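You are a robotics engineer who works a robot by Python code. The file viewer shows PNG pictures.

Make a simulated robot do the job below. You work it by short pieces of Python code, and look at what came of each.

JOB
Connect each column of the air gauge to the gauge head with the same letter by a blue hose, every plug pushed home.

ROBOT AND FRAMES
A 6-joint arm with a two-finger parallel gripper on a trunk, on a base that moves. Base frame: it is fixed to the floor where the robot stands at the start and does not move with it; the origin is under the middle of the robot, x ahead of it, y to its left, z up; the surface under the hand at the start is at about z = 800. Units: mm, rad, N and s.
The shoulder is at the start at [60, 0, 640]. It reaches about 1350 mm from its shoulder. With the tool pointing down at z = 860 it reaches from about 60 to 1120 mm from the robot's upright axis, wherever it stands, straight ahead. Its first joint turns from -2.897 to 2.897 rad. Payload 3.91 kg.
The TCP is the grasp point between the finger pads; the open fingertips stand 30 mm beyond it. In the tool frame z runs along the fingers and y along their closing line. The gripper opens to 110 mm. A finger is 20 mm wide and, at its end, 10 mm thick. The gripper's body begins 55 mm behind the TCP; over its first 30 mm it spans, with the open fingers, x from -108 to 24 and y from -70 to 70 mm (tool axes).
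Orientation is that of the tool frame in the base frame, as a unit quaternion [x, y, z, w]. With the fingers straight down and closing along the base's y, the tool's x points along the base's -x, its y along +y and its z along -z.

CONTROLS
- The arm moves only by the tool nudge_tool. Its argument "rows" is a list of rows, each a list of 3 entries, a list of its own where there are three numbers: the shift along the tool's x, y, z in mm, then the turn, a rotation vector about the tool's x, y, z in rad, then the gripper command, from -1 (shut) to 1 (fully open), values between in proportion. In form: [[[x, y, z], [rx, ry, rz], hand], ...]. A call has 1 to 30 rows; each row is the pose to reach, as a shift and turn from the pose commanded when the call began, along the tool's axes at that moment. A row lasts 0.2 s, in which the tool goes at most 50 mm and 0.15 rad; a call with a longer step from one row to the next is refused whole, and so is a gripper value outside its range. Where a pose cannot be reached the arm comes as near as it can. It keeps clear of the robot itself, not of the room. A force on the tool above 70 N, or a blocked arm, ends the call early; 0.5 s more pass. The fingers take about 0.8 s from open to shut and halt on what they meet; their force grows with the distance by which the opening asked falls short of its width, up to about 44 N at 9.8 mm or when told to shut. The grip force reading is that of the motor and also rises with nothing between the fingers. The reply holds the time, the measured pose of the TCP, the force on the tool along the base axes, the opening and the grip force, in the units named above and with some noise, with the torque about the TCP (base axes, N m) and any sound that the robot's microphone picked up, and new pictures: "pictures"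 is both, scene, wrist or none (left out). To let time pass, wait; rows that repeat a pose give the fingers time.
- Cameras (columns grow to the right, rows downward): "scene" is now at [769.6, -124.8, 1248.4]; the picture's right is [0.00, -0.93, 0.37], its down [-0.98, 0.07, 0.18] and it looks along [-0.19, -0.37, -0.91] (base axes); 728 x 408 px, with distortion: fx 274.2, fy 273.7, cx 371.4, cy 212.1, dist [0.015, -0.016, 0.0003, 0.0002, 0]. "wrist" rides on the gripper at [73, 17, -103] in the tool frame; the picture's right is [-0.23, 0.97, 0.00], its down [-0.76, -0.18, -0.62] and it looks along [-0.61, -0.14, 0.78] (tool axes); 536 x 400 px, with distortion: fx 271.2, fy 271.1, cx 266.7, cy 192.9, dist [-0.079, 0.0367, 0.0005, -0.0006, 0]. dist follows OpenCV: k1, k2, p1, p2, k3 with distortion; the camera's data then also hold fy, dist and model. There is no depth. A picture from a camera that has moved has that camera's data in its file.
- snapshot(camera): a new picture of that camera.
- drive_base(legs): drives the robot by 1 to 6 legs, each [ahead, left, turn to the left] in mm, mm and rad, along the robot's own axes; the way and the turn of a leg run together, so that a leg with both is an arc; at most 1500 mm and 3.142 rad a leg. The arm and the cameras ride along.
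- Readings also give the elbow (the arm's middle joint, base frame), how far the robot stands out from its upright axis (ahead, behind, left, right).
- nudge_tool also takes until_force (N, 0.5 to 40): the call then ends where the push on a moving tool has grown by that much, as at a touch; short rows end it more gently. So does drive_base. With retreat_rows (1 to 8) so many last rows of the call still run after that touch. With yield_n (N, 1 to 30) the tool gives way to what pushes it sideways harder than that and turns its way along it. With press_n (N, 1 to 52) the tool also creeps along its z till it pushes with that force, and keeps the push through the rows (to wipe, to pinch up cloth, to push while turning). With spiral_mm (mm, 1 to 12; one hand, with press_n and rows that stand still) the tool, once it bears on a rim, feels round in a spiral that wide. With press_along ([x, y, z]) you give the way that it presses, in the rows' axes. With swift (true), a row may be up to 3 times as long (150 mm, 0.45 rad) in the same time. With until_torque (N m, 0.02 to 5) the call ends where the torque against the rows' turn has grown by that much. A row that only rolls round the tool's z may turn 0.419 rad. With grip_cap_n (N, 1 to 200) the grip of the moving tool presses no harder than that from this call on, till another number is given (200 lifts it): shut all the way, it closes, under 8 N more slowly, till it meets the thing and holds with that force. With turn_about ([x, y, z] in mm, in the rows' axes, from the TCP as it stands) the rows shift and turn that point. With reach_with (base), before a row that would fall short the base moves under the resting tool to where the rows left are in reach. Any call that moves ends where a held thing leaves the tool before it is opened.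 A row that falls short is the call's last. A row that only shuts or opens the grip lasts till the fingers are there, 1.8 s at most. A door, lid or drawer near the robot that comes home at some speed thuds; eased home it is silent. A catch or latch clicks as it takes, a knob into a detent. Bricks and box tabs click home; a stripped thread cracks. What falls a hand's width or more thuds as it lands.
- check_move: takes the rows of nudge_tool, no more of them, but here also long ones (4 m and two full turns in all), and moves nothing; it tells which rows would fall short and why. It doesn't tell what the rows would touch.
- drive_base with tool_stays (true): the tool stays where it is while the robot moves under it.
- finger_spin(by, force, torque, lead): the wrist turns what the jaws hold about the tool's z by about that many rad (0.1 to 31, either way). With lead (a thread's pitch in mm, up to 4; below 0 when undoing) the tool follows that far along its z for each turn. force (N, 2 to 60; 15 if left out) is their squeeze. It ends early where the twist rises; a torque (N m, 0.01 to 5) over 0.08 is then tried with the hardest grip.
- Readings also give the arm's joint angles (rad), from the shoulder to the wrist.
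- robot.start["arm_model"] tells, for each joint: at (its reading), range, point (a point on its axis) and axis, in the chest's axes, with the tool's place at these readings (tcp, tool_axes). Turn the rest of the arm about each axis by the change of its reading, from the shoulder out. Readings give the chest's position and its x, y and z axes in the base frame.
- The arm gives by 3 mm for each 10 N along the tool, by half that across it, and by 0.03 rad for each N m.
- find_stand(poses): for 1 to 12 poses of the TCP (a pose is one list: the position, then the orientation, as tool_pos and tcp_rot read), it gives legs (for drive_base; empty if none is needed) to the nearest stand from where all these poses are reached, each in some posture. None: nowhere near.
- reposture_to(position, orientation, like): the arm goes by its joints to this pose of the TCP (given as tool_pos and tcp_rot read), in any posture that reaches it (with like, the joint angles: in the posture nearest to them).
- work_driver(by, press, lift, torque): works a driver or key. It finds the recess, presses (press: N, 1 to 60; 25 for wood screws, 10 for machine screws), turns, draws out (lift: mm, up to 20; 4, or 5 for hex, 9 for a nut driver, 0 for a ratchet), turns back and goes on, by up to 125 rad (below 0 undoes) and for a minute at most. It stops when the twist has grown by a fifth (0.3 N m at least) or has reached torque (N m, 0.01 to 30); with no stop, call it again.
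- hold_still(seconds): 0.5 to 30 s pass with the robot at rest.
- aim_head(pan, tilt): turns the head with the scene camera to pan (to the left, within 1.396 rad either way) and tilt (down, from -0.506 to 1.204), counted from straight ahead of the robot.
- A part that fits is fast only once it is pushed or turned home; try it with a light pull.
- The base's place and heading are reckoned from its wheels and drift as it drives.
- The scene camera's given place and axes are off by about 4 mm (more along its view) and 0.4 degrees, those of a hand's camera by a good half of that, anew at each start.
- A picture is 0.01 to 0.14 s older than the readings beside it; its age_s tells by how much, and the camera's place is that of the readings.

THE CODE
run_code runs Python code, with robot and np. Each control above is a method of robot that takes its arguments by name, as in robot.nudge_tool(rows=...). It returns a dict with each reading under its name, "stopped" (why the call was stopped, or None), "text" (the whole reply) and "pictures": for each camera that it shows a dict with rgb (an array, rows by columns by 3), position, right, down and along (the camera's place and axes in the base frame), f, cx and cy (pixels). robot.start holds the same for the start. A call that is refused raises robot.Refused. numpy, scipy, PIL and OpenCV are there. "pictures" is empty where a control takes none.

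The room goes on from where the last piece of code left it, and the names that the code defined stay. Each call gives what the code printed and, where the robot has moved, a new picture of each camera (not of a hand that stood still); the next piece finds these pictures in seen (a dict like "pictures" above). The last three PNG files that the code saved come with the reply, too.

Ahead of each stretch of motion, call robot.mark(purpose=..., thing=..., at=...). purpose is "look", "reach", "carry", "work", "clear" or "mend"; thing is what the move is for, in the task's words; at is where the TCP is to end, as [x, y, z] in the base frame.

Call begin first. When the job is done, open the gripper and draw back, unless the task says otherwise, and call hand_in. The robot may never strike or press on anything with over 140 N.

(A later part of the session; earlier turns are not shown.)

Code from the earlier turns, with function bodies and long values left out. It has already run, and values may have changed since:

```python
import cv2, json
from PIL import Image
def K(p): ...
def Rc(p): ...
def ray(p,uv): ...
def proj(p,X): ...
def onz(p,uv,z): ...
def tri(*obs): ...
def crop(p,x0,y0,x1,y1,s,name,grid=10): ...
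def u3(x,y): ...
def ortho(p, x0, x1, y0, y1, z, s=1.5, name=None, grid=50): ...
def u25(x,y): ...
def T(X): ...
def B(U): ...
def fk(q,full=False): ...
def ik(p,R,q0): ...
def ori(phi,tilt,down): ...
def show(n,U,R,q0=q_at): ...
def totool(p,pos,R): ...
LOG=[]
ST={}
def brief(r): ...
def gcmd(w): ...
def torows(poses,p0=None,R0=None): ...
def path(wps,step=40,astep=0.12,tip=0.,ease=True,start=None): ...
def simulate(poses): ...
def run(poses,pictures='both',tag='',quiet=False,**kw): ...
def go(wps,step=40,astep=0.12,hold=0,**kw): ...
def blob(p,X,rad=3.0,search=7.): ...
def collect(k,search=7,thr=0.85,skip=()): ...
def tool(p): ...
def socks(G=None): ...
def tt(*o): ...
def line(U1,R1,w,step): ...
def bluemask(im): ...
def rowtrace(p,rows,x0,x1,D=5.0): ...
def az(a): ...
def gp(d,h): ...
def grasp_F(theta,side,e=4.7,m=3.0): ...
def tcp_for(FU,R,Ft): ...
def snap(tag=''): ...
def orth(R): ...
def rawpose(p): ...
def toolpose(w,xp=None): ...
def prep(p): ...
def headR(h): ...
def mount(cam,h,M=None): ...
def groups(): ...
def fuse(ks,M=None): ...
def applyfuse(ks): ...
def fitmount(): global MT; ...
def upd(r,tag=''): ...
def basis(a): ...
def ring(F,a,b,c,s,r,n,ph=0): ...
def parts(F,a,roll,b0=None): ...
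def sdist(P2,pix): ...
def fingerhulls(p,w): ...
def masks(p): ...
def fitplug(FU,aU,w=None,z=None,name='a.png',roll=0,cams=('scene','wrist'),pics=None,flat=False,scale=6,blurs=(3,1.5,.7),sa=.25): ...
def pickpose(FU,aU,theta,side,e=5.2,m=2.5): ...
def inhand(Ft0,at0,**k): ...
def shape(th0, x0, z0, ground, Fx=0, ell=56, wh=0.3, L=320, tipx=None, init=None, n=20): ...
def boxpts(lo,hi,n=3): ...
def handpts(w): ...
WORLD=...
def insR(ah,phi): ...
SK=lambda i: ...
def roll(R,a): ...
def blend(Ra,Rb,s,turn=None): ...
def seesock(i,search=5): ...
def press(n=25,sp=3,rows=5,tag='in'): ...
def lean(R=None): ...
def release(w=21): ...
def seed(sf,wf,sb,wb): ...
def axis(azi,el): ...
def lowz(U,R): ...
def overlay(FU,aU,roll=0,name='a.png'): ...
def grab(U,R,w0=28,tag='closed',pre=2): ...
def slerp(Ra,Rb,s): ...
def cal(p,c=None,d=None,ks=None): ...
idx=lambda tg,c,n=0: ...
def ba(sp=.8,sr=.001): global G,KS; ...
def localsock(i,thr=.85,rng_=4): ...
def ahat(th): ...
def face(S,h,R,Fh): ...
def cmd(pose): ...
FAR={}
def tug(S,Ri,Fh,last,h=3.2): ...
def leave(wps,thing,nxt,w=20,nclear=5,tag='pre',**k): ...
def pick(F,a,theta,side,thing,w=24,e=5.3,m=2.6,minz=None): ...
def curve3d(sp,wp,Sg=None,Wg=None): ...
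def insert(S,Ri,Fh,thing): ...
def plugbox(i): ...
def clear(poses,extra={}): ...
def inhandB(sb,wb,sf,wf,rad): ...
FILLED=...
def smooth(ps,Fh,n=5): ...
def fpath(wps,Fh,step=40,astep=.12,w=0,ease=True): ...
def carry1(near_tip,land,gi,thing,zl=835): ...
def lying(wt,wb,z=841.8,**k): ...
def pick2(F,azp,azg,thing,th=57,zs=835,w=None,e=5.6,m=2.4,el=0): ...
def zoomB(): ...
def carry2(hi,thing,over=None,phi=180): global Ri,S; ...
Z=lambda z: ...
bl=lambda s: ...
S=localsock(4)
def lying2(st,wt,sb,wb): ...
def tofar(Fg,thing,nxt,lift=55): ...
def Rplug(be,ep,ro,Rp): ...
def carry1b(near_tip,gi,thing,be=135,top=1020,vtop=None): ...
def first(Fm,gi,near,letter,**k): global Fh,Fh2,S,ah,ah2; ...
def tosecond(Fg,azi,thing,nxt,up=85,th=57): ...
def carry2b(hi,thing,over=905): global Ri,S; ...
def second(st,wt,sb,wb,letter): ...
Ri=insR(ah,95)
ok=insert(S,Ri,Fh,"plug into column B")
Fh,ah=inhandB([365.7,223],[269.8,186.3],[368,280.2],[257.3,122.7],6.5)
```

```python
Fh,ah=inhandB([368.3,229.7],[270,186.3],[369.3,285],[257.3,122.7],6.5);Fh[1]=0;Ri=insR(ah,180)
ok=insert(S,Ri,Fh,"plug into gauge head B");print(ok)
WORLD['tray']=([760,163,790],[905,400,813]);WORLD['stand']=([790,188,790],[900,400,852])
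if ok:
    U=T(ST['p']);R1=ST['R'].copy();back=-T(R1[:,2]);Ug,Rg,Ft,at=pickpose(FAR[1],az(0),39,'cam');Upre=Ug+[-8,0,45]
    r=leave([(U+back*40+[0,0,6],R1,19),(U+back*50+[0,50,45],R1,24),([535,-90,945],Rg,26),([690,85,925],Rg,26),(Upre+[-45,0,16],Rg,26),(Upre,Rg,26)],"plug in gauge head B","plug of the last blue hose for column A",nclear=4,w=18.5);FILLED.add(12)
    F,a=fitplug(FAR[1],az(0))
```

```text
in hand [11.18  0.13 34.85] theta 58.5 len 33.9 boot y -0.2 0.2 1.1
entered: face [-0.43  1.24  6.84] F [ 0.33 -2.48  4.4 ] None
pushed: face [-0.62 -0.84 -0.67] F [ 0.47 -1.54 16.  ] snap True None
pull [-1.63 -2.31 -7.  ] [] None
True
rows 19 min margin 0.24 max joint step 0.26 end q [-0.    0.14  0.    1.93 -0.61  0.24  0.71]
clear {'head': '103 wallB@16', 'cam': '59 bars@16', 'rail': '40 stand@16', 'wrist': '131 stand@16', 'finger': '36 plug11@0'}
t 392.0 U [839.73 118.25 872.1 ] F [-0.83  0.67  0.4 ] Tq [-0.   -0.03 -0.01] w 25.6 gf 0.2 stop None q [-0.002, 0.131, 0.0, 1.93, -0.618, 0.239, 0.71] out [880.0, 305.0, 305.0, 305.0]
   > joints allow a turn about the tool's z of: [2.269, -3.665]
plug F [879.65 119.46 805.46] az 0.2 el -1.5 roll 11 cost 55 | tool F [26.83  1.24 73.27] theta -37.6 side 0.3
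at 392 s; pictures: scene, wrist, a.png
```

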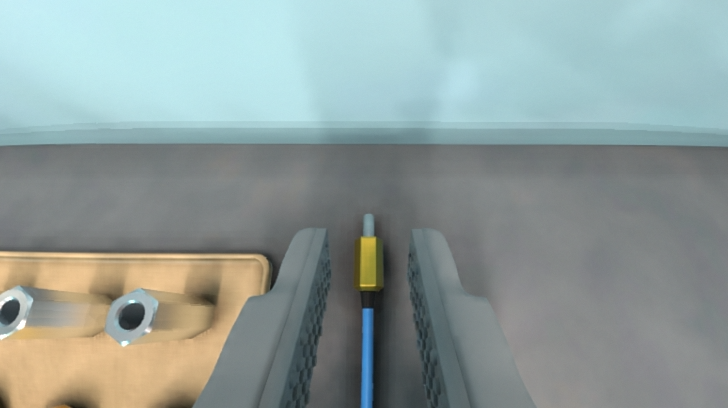

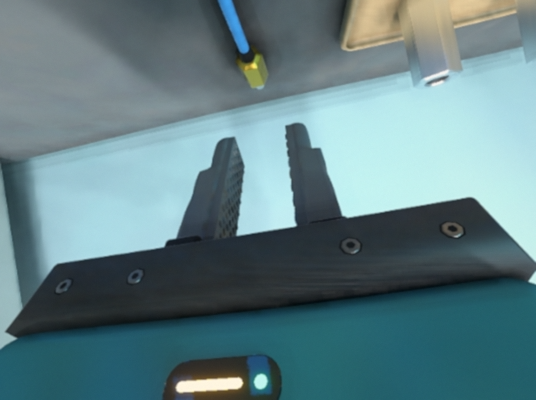

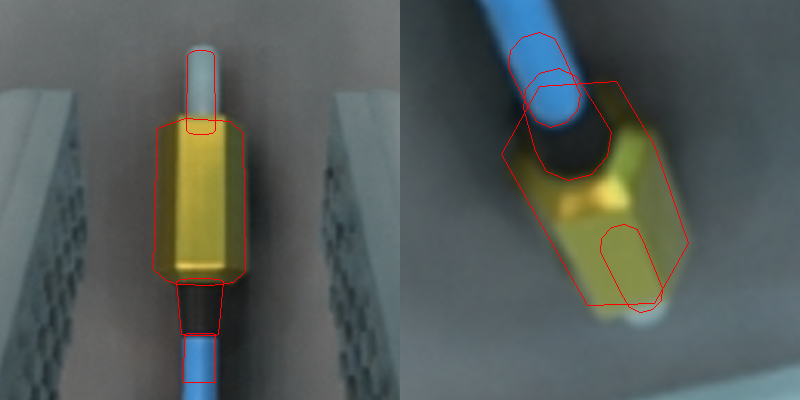

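```python
Sg=cal(ST['scene']);Wg=cal(ST['wrist']);X,e=tt((Sg,[132,315]),(Wg,[437,79]));print('spacer top',X,e)
assert X[1]>190
first(F-[0.4,0,0],0,[485,118],'A',be=128,top=1005)
```

```text
spacer top [842.42 202.19 842.64] 1.1
rows 4 min margin 0.60 max joint step 0.11 end q [-0.    0.18  0.    1.96 -0.86  0.18  0.96]
clear {'head': '67 stand@3', 'cam': '16 bench@3', 'rail': '13 stand@3', 'wrist': '90 bars@3', 'finger': '1 bench@3'}
low corner 800.8
t 395.0 U [846.77 119.17 827.2 ] F [ 0.39  0.07 -0.1 ] Tq [-0.02  0.02 -0.01] w 13.4 gf 44.0 stop None q [0.002, 0.176, 0.0, 1.963, -0.833, 0.175, 0.937] out [887.0, 305.0, 305.0, 305.0]
   > mean force: [0.25, 0.16, -0.15]
   > joints allow a turn about the tool's z of: [2.094, -4.014]
Fh [-3.9  -0.2  38.08] planned [-3.68  0.   38.47]
plug F [878.92 119.08 805.43] az 1.2 el -0.1 roll 46 cost 143 | tool F [-3.25  0.46 38.18] theta -39.1 side 1.2
rows 25 min margin 0.46 max joint step 0.17 end q [ 0.2   0.18  0.    1.77 -0.74  1.2  -1.41]
clear {'head': '70 bench@22', 'cam': '81 tower@22', 'rail': '34 tower@22', 'wrist': '90 tower@22', 'finger': '20 plug1@22'}
t 400.6 U [ 748.64 -142.25  893.9 ] F [-0.1  -0.02  0.3 ] Tq [-0.01 -0.02  0.01] w 13.4 gf 44.2 stop None q [0.204, 0.175, 0.0, 1.777, -0.742, 1.197, -1.398] out [780.0, 305.0, 305.0, 305.0]
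   > joints allow a turn about the tool's z of: [4.363, -1.571]
plug F [ 751.63 -163.25  862.46] az 58.4 el -88.8 roll 29 cost 240 | tool F [-3.41 -0.19 38.17] theta -40.3 side -0.2
socket 0 offset [ 1.51 -0.62  0.53] ['s0'] cost 0.6
Fh [-3.57  0.   38.13]
at 401 s; pictures: scene, wrist, a.png
```

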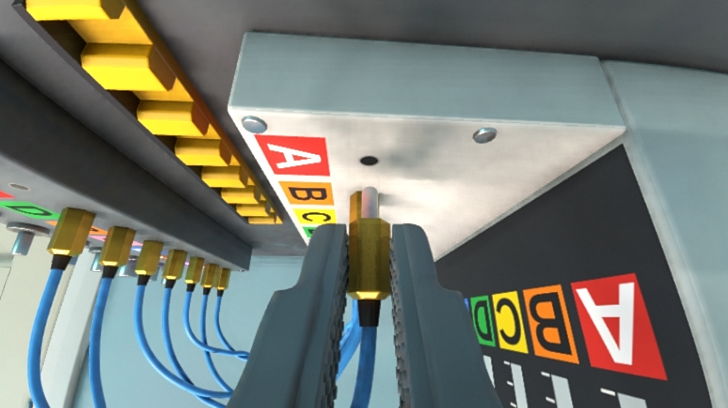

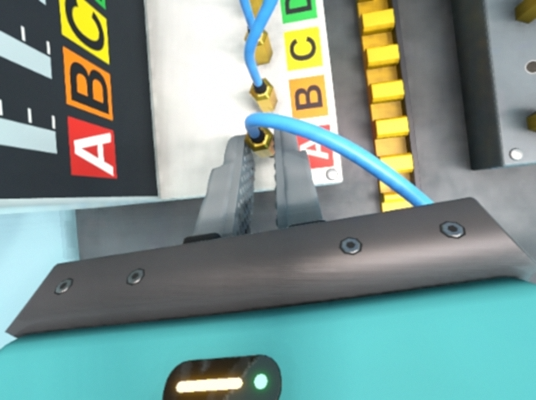

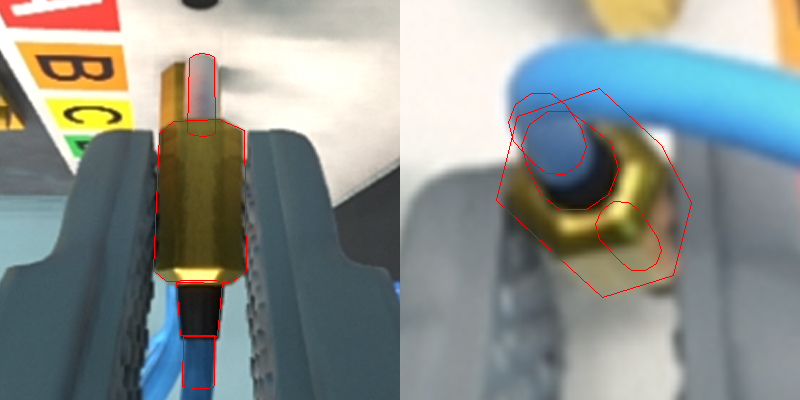

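```python
S=SK(0)+[1.4,-1.0,0.6];Fh=np.array([-3.4,-0.2,38.2]);ah=ahat(-39.4);Ri=insR(ah,95)
ok=insert(S,Ri,Fh,"plug into column A");print(ok)
if ok:
    r=tosecond(np.array([556,48,806.5]),126,"plug in column A","free plug of hose A",up=68,th=64);FILLED.add(0)
```

```text
entered: face [-0.92  0.79  7.29] F [0.76 1.45 3.  ] None
pushed: face [-0.36  0.16  1.04] F [ 0.76 -0.88 16.4 ] snap True None
pull [ 3.71  0.24 -4.3 ] [] None
True
rows 24 min margin 0.48 max joint step 0.12 end q [ 0.23 -0.05  0.    1.96  0.24  1.44  0.83]
clear {'head': '93 plug9@21', 'cam': '94 tower@0', 'rail': '59 tower@0', 'wrist': '121 tower@0', 'finger': '60 tower@0'}
t 411.4 U [565.29  30.87 904.3 ] F [ 0.46 -0.33 -0.4 ] Tq [-0.01 -0.02  0.01] w 30.1 gf 0.1 stop None q [0.229, -0.059, 0.0, 1.96, 0.241, 1.45, 0.829] out [653.0, 305.0, 305.0, 305.0]
   > joints allow a turn about the tool's z of: [2.094, -3.84]
at 411 s; pictures: scene, wrist
```

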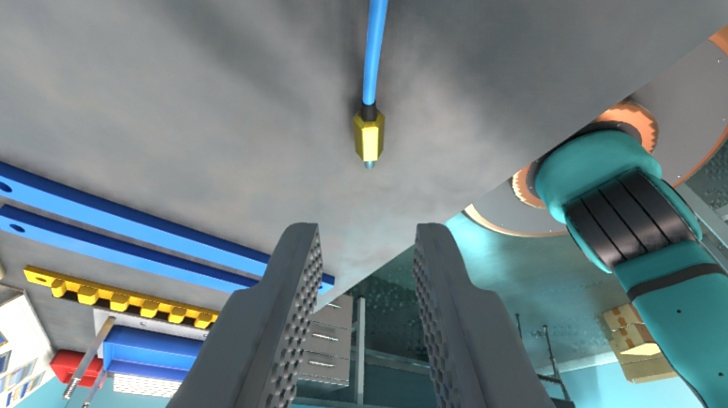

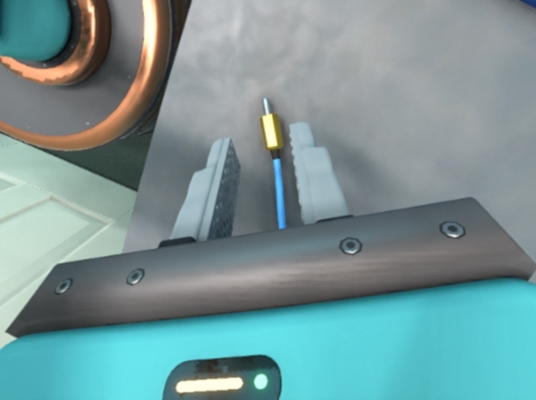

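```python
second([369.3,165],[265.5,98.3],[368.8,101],[276.3,159],'A')
```

```text
F [555.15  46.3  806.35] az 125.8 el -17.9 len 48.0 0.2 0.2
plug F [555.05  46.46 806.02] az 126.2 el -17.3 roll 56 cost 131 | tool F [-12.52   0.75  99.91] theta 54.6 side 0.0
rows 5 min margin 0.51 max joint step 0.05 end q [ 0.21 -0.03  0.    2.06  0.22  1.29  0.82]
clear {'head': '58 bench@4', 'cam': '145 bench@4', 'rail': '84 bench@4', 'wrist': '146 plug9@4', 'finger': '6 bench@4'}
low 805.5590109344665
t 414.4 U [567.23  32.01 835.1 ] F [ 0.41 -0.03  0.7 ] Tq [0.07 0.   0.  ] w 13.4 gf 43.3 stop None q [0.216, -0.035, 0.0, 2.058, 0.22, 1.293, 0.815] out [653.0, 305.0, 305.0, 305.0]
   > mean force: [-0.24, 0.46, 0.88]
   > joints allow a turn about the tool's z of: [2.094, -3.84]
at 414 s; pictures: scene, wrist, b.png, a.png
```

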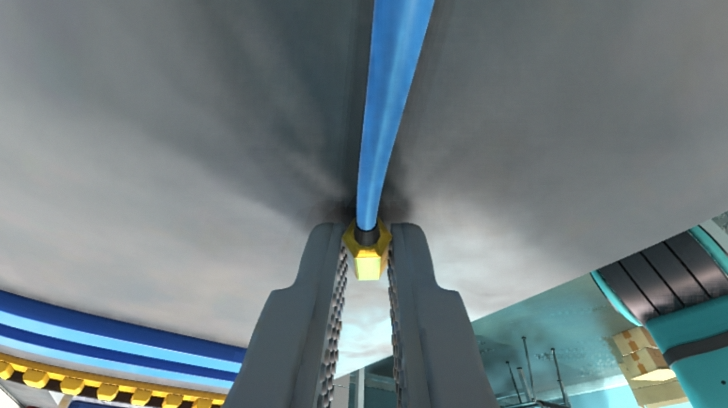

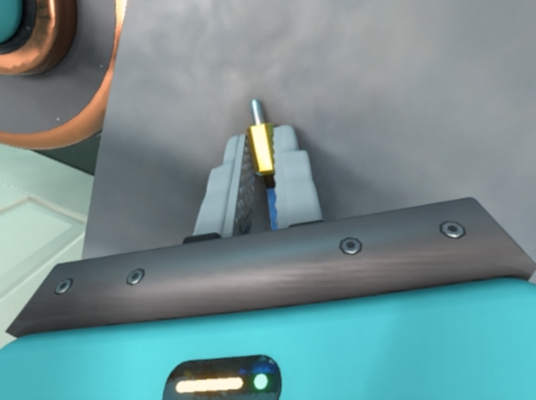

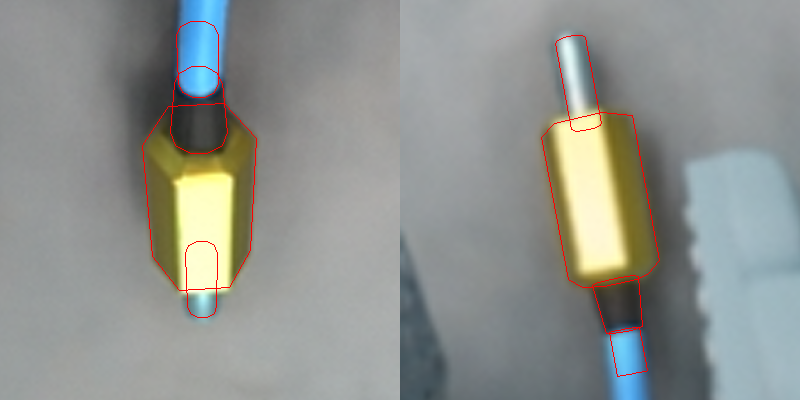

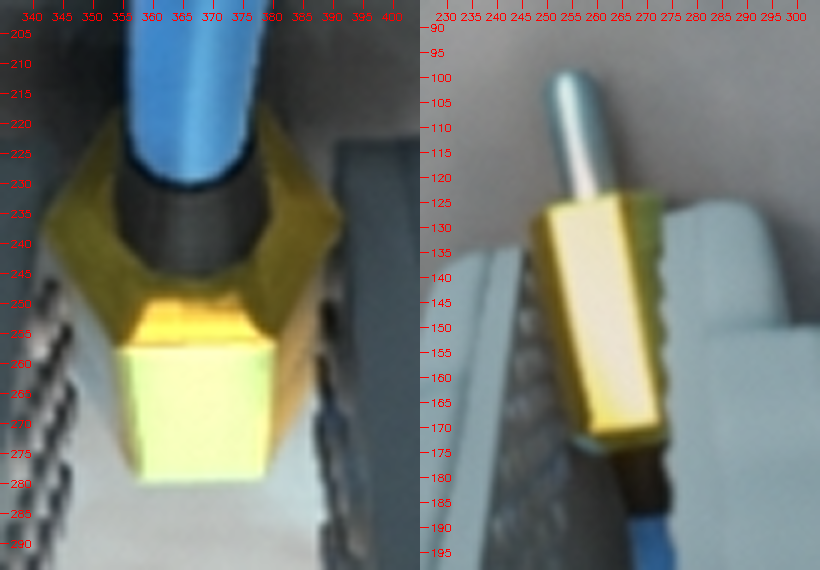

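```python
Fh,ah=inhandB([366,220],[270,187.7],[368.3,279.8],[257.3,124.3],6.5);Fh[1]=0
carry2b(10,"free plug of hose A to gauge head A",over=945)
```

```text
in hand [10.47  0.22 34.64] theta 59.1 len 34.0 boot y -0.0 1.4 0.3
rows 19 min margin 0.22 max joint step 0.34 end q [ 0.74 -0.27  0.    2.35  1.37  0.49 -1.66]
clear {'head': '84 plug9@0', 'cam': '64 block@17', 'rail': '46 posts@17', 'wrist': '126 posts@17', 'finger': '9 plug11@16'}
t 418.6 U [ 559.38 -198.69  892.2 ] F [-0.2   0.57 -0.2 ] Tq [-0.03 -0.01  0.07] w 13.4 gf 43.9 stop None q [0.744, -0.276, 0.0, 2.351, 1.36, 0.494, -1.651] out [551.0, 305.0, 305.0, 340.0]
   > joints allow a turn about the tool's z of: [4.538, -1.222]
socket 10 offset [0.42 1.04 0.47] ['w10'] cost 0.4
at 419 s; pictures: scene, wrist, a.png
```

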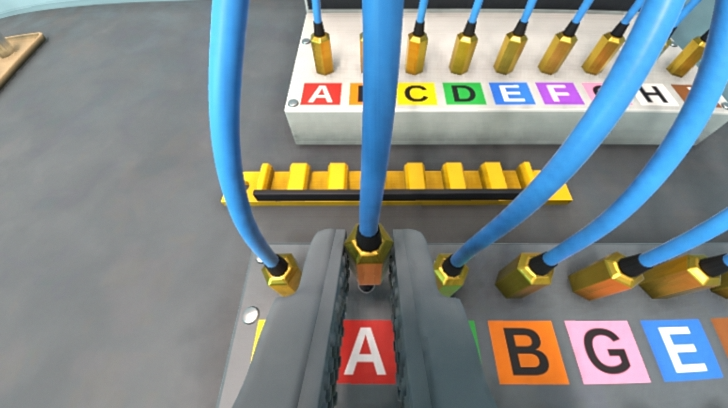

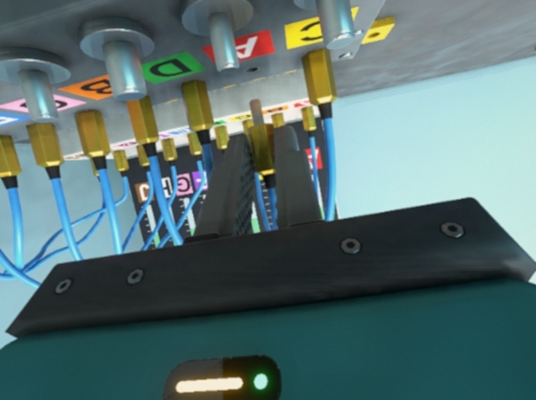

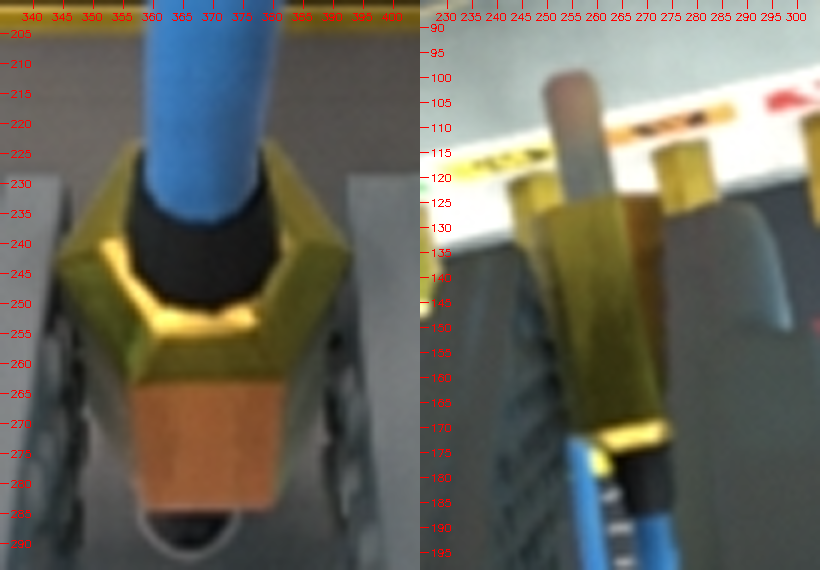

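```python
Fh,ah=inhandB([368.3,226.7],[270.3,187.7],[369,284.6],[257.3,124.3],6.5);Fh[1]=0;Ri=insR(ah,180)
rim=T(onz(cal(ST['scene']),[366,291.7],835.2))+[3.9,0,0];print('rim',rim,'fit',S);S[:2]=(S[:2]+rim[:2])/2
ok=insert(S,Ri,Fh,"plug into gauge head A");print(ok)
if ok:
    U=T(ST['p']);R1=ST['R'].copy();back=-T(R1[:,2]);Re=ori(180,48,'cam');p,R=ST['p']-[0,0,2.],ST['R'].copy()
    ps=path([(U+back*42+[0,0,6],R1,19),(U+back*58+[0,-25,55],R1,40),([490,-290,1030],Re,110)],start=(p,R,18.5));m=simulate(ps);c=clear(ps[2:])
    assert m>.05 and min(v[0] for v in c.values())>5
    robot.mark(purpose="clear",thing="plug in gauge head A",at=list(ps[-1][0]))
    r=run([(p,R,18.5)]*2+ps+[ps[-1]],tag='end');FILLED.add(10)
    crop(ST['scene'],130,0,620,408,3,'a.png',0);
```

```text
in hand [10.62  0.11 34.42] theta 59.5 len 34.0 boot y -0.3 0.1 0.7
rim [ 585.52 -196.8   835.2 ] fit [ 585.68 -196.09  835.43]
entered: face [ 0.09 -1.07  6.2 ] F [-3.72 -2.57  3.1 ] None
pushed: face [ 0.16 -0.51 -1.14] F [-1.31 -3.58 16.2 ] snap True None
pull [-4.27 -1.14 -7.9 ] [] None
True
rows 8 min margin 0.17 max joint step 0.18 end q [ 0.99 -0.31  0.    2.06  0.76  0.91 -1.16]
clear {'head': '143 posts@0', 'cam': '114 block@0', 'rail': '87 posts@0', 'wrist': '175 posts@0', 'finger': '39 posts@0'}
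t 425.4 U [ 489.55 -289.09 1028.3 ] F [1.61 0.68 0.1 ] Tq [-0.    0.01  0.01] w 109.9 gf 0.1 stop None q [0.997, -0.312, 0.0, 2.061, 0.773, 0.911, -1.166] out [473.0, 305.0, 305.0, 439.0]
   > joints allow a turn about the tool's z of: [4.014, -1.745]
at 425 s; pictures: scene, wrist, a.png
```

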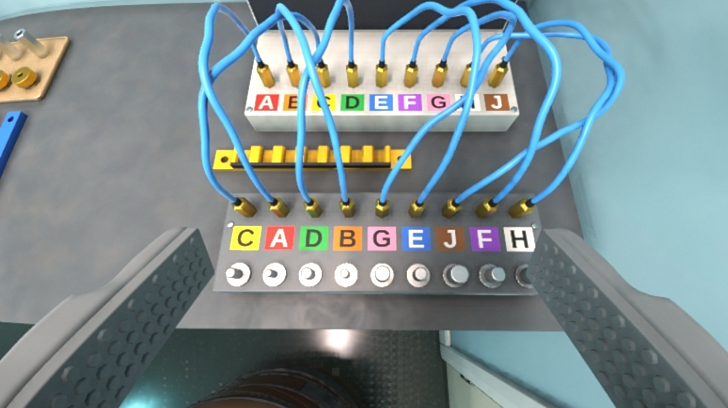

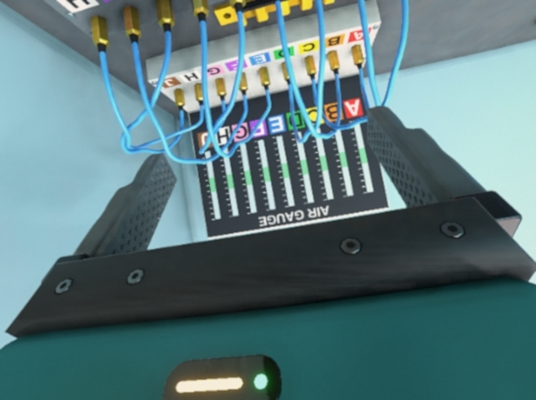

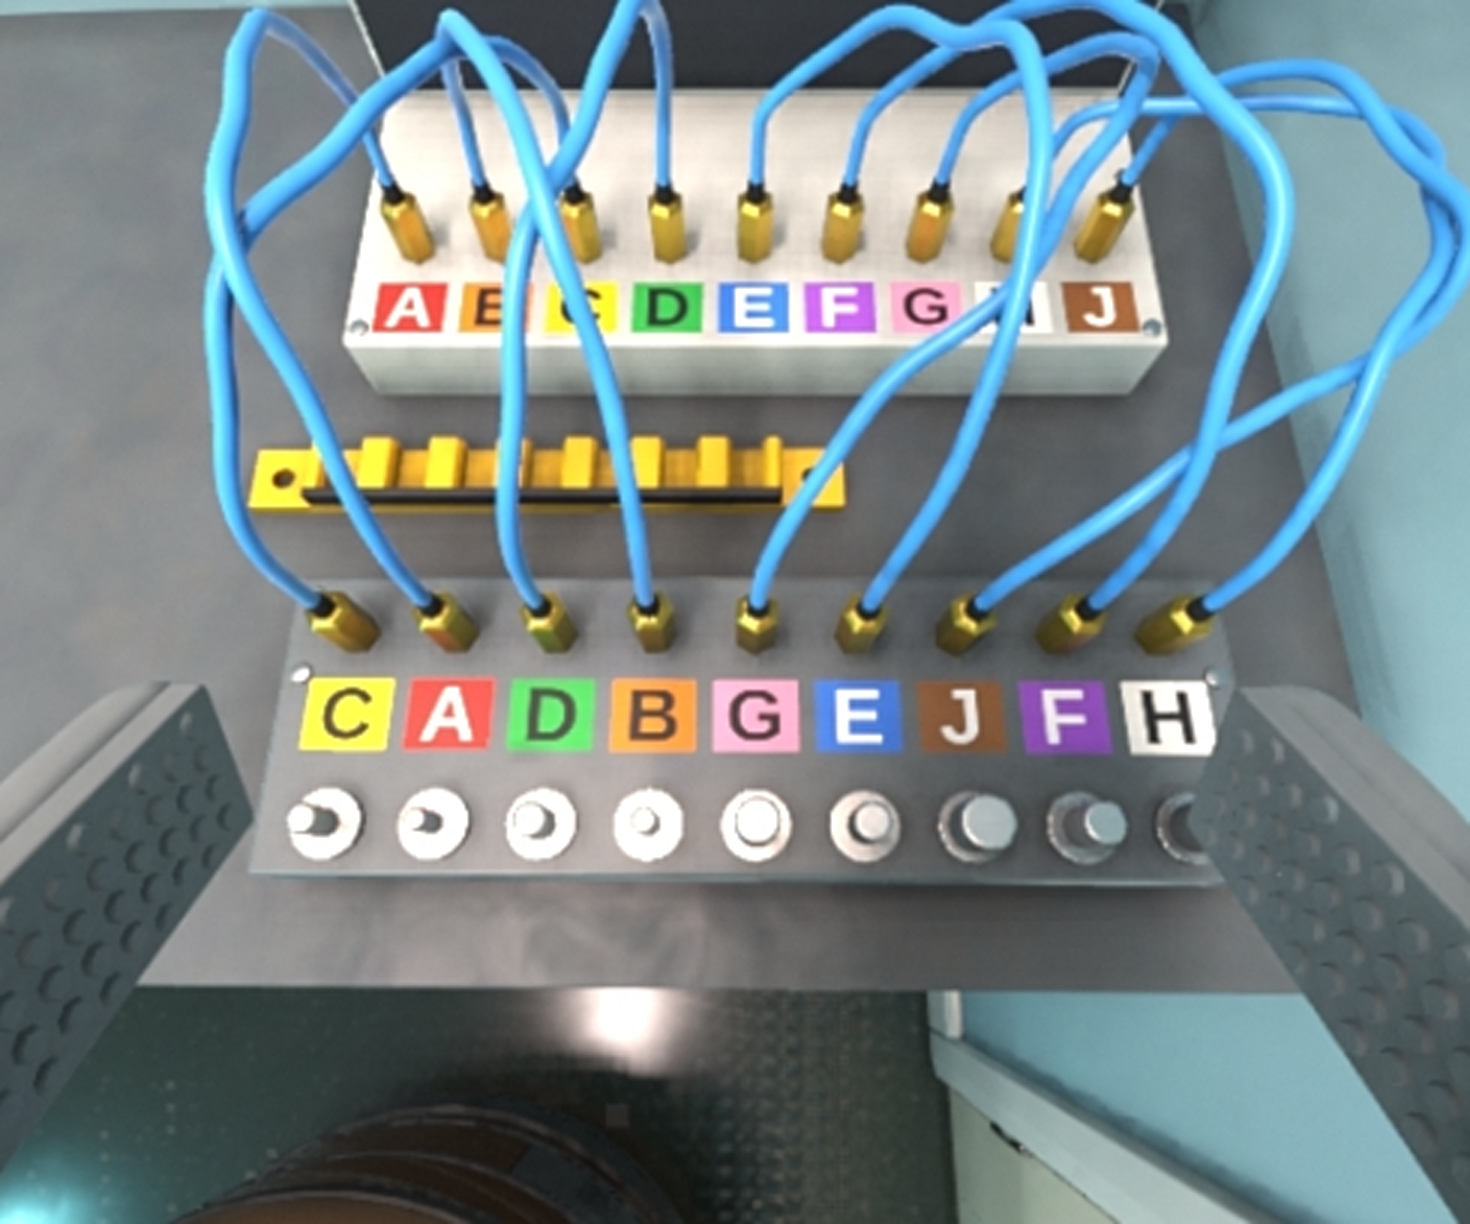

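```python
Sg=cal(ST['scene']);Wg=cal(ST['wrist'])
print('rail hole now',T(onz(Sg,[130+284.5/3-.5,478.5/3-.5],803.6)),'at start',T(onz(cal(LOG[0]),u3(978,712),803.6)))
ims=[]
for p,box,s in((Wg,(150,35,390,125),6),(Sg,(225,50,545,100),4.5),(Sg,(225,190,545,225),4.5)):
    im=crop(p,*box,s,None,0)
    for X in socks():
        for h in(0,33):
            q=(proj(p,X+[0,0,h])-box[:2]+.5)*s;cv2.drawMarker(im,(int(q[0]),int(q[1])),(255,0,0),cv2.MARKER_CROSS,7,1)
    ims.append(im)
Image.fromarray(np.vstack(ims)).save('a.png')
```

```text
rail hole now [ 663.21 -107.31  803.6 ] at start [ 660.99 -108.23  803.6 ]
at 425 s; pictures: a.png
```

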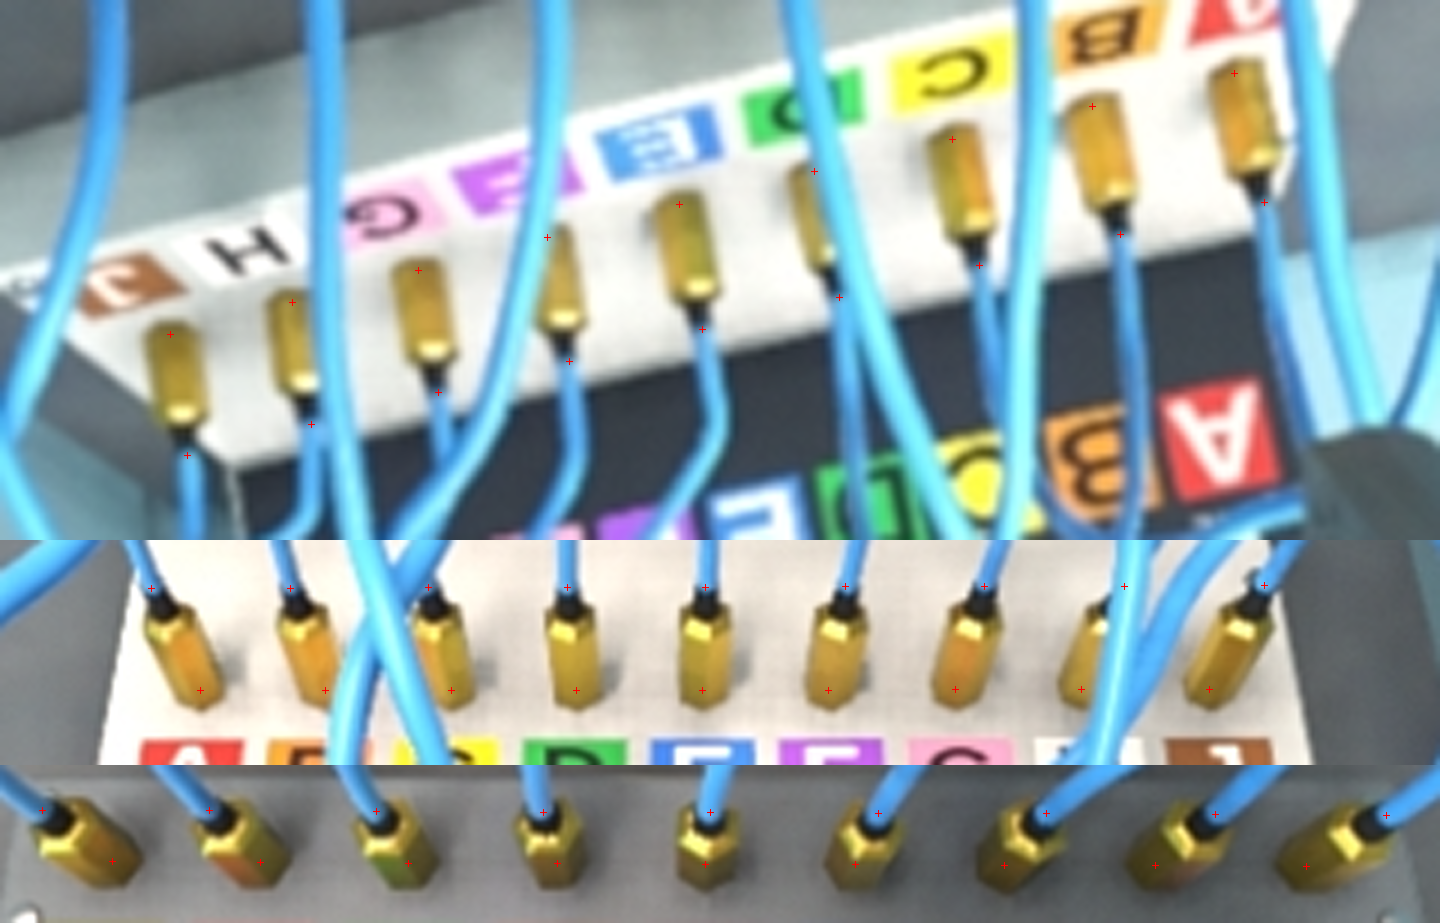

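Request:
hand_in()

```text
Handed in.
```

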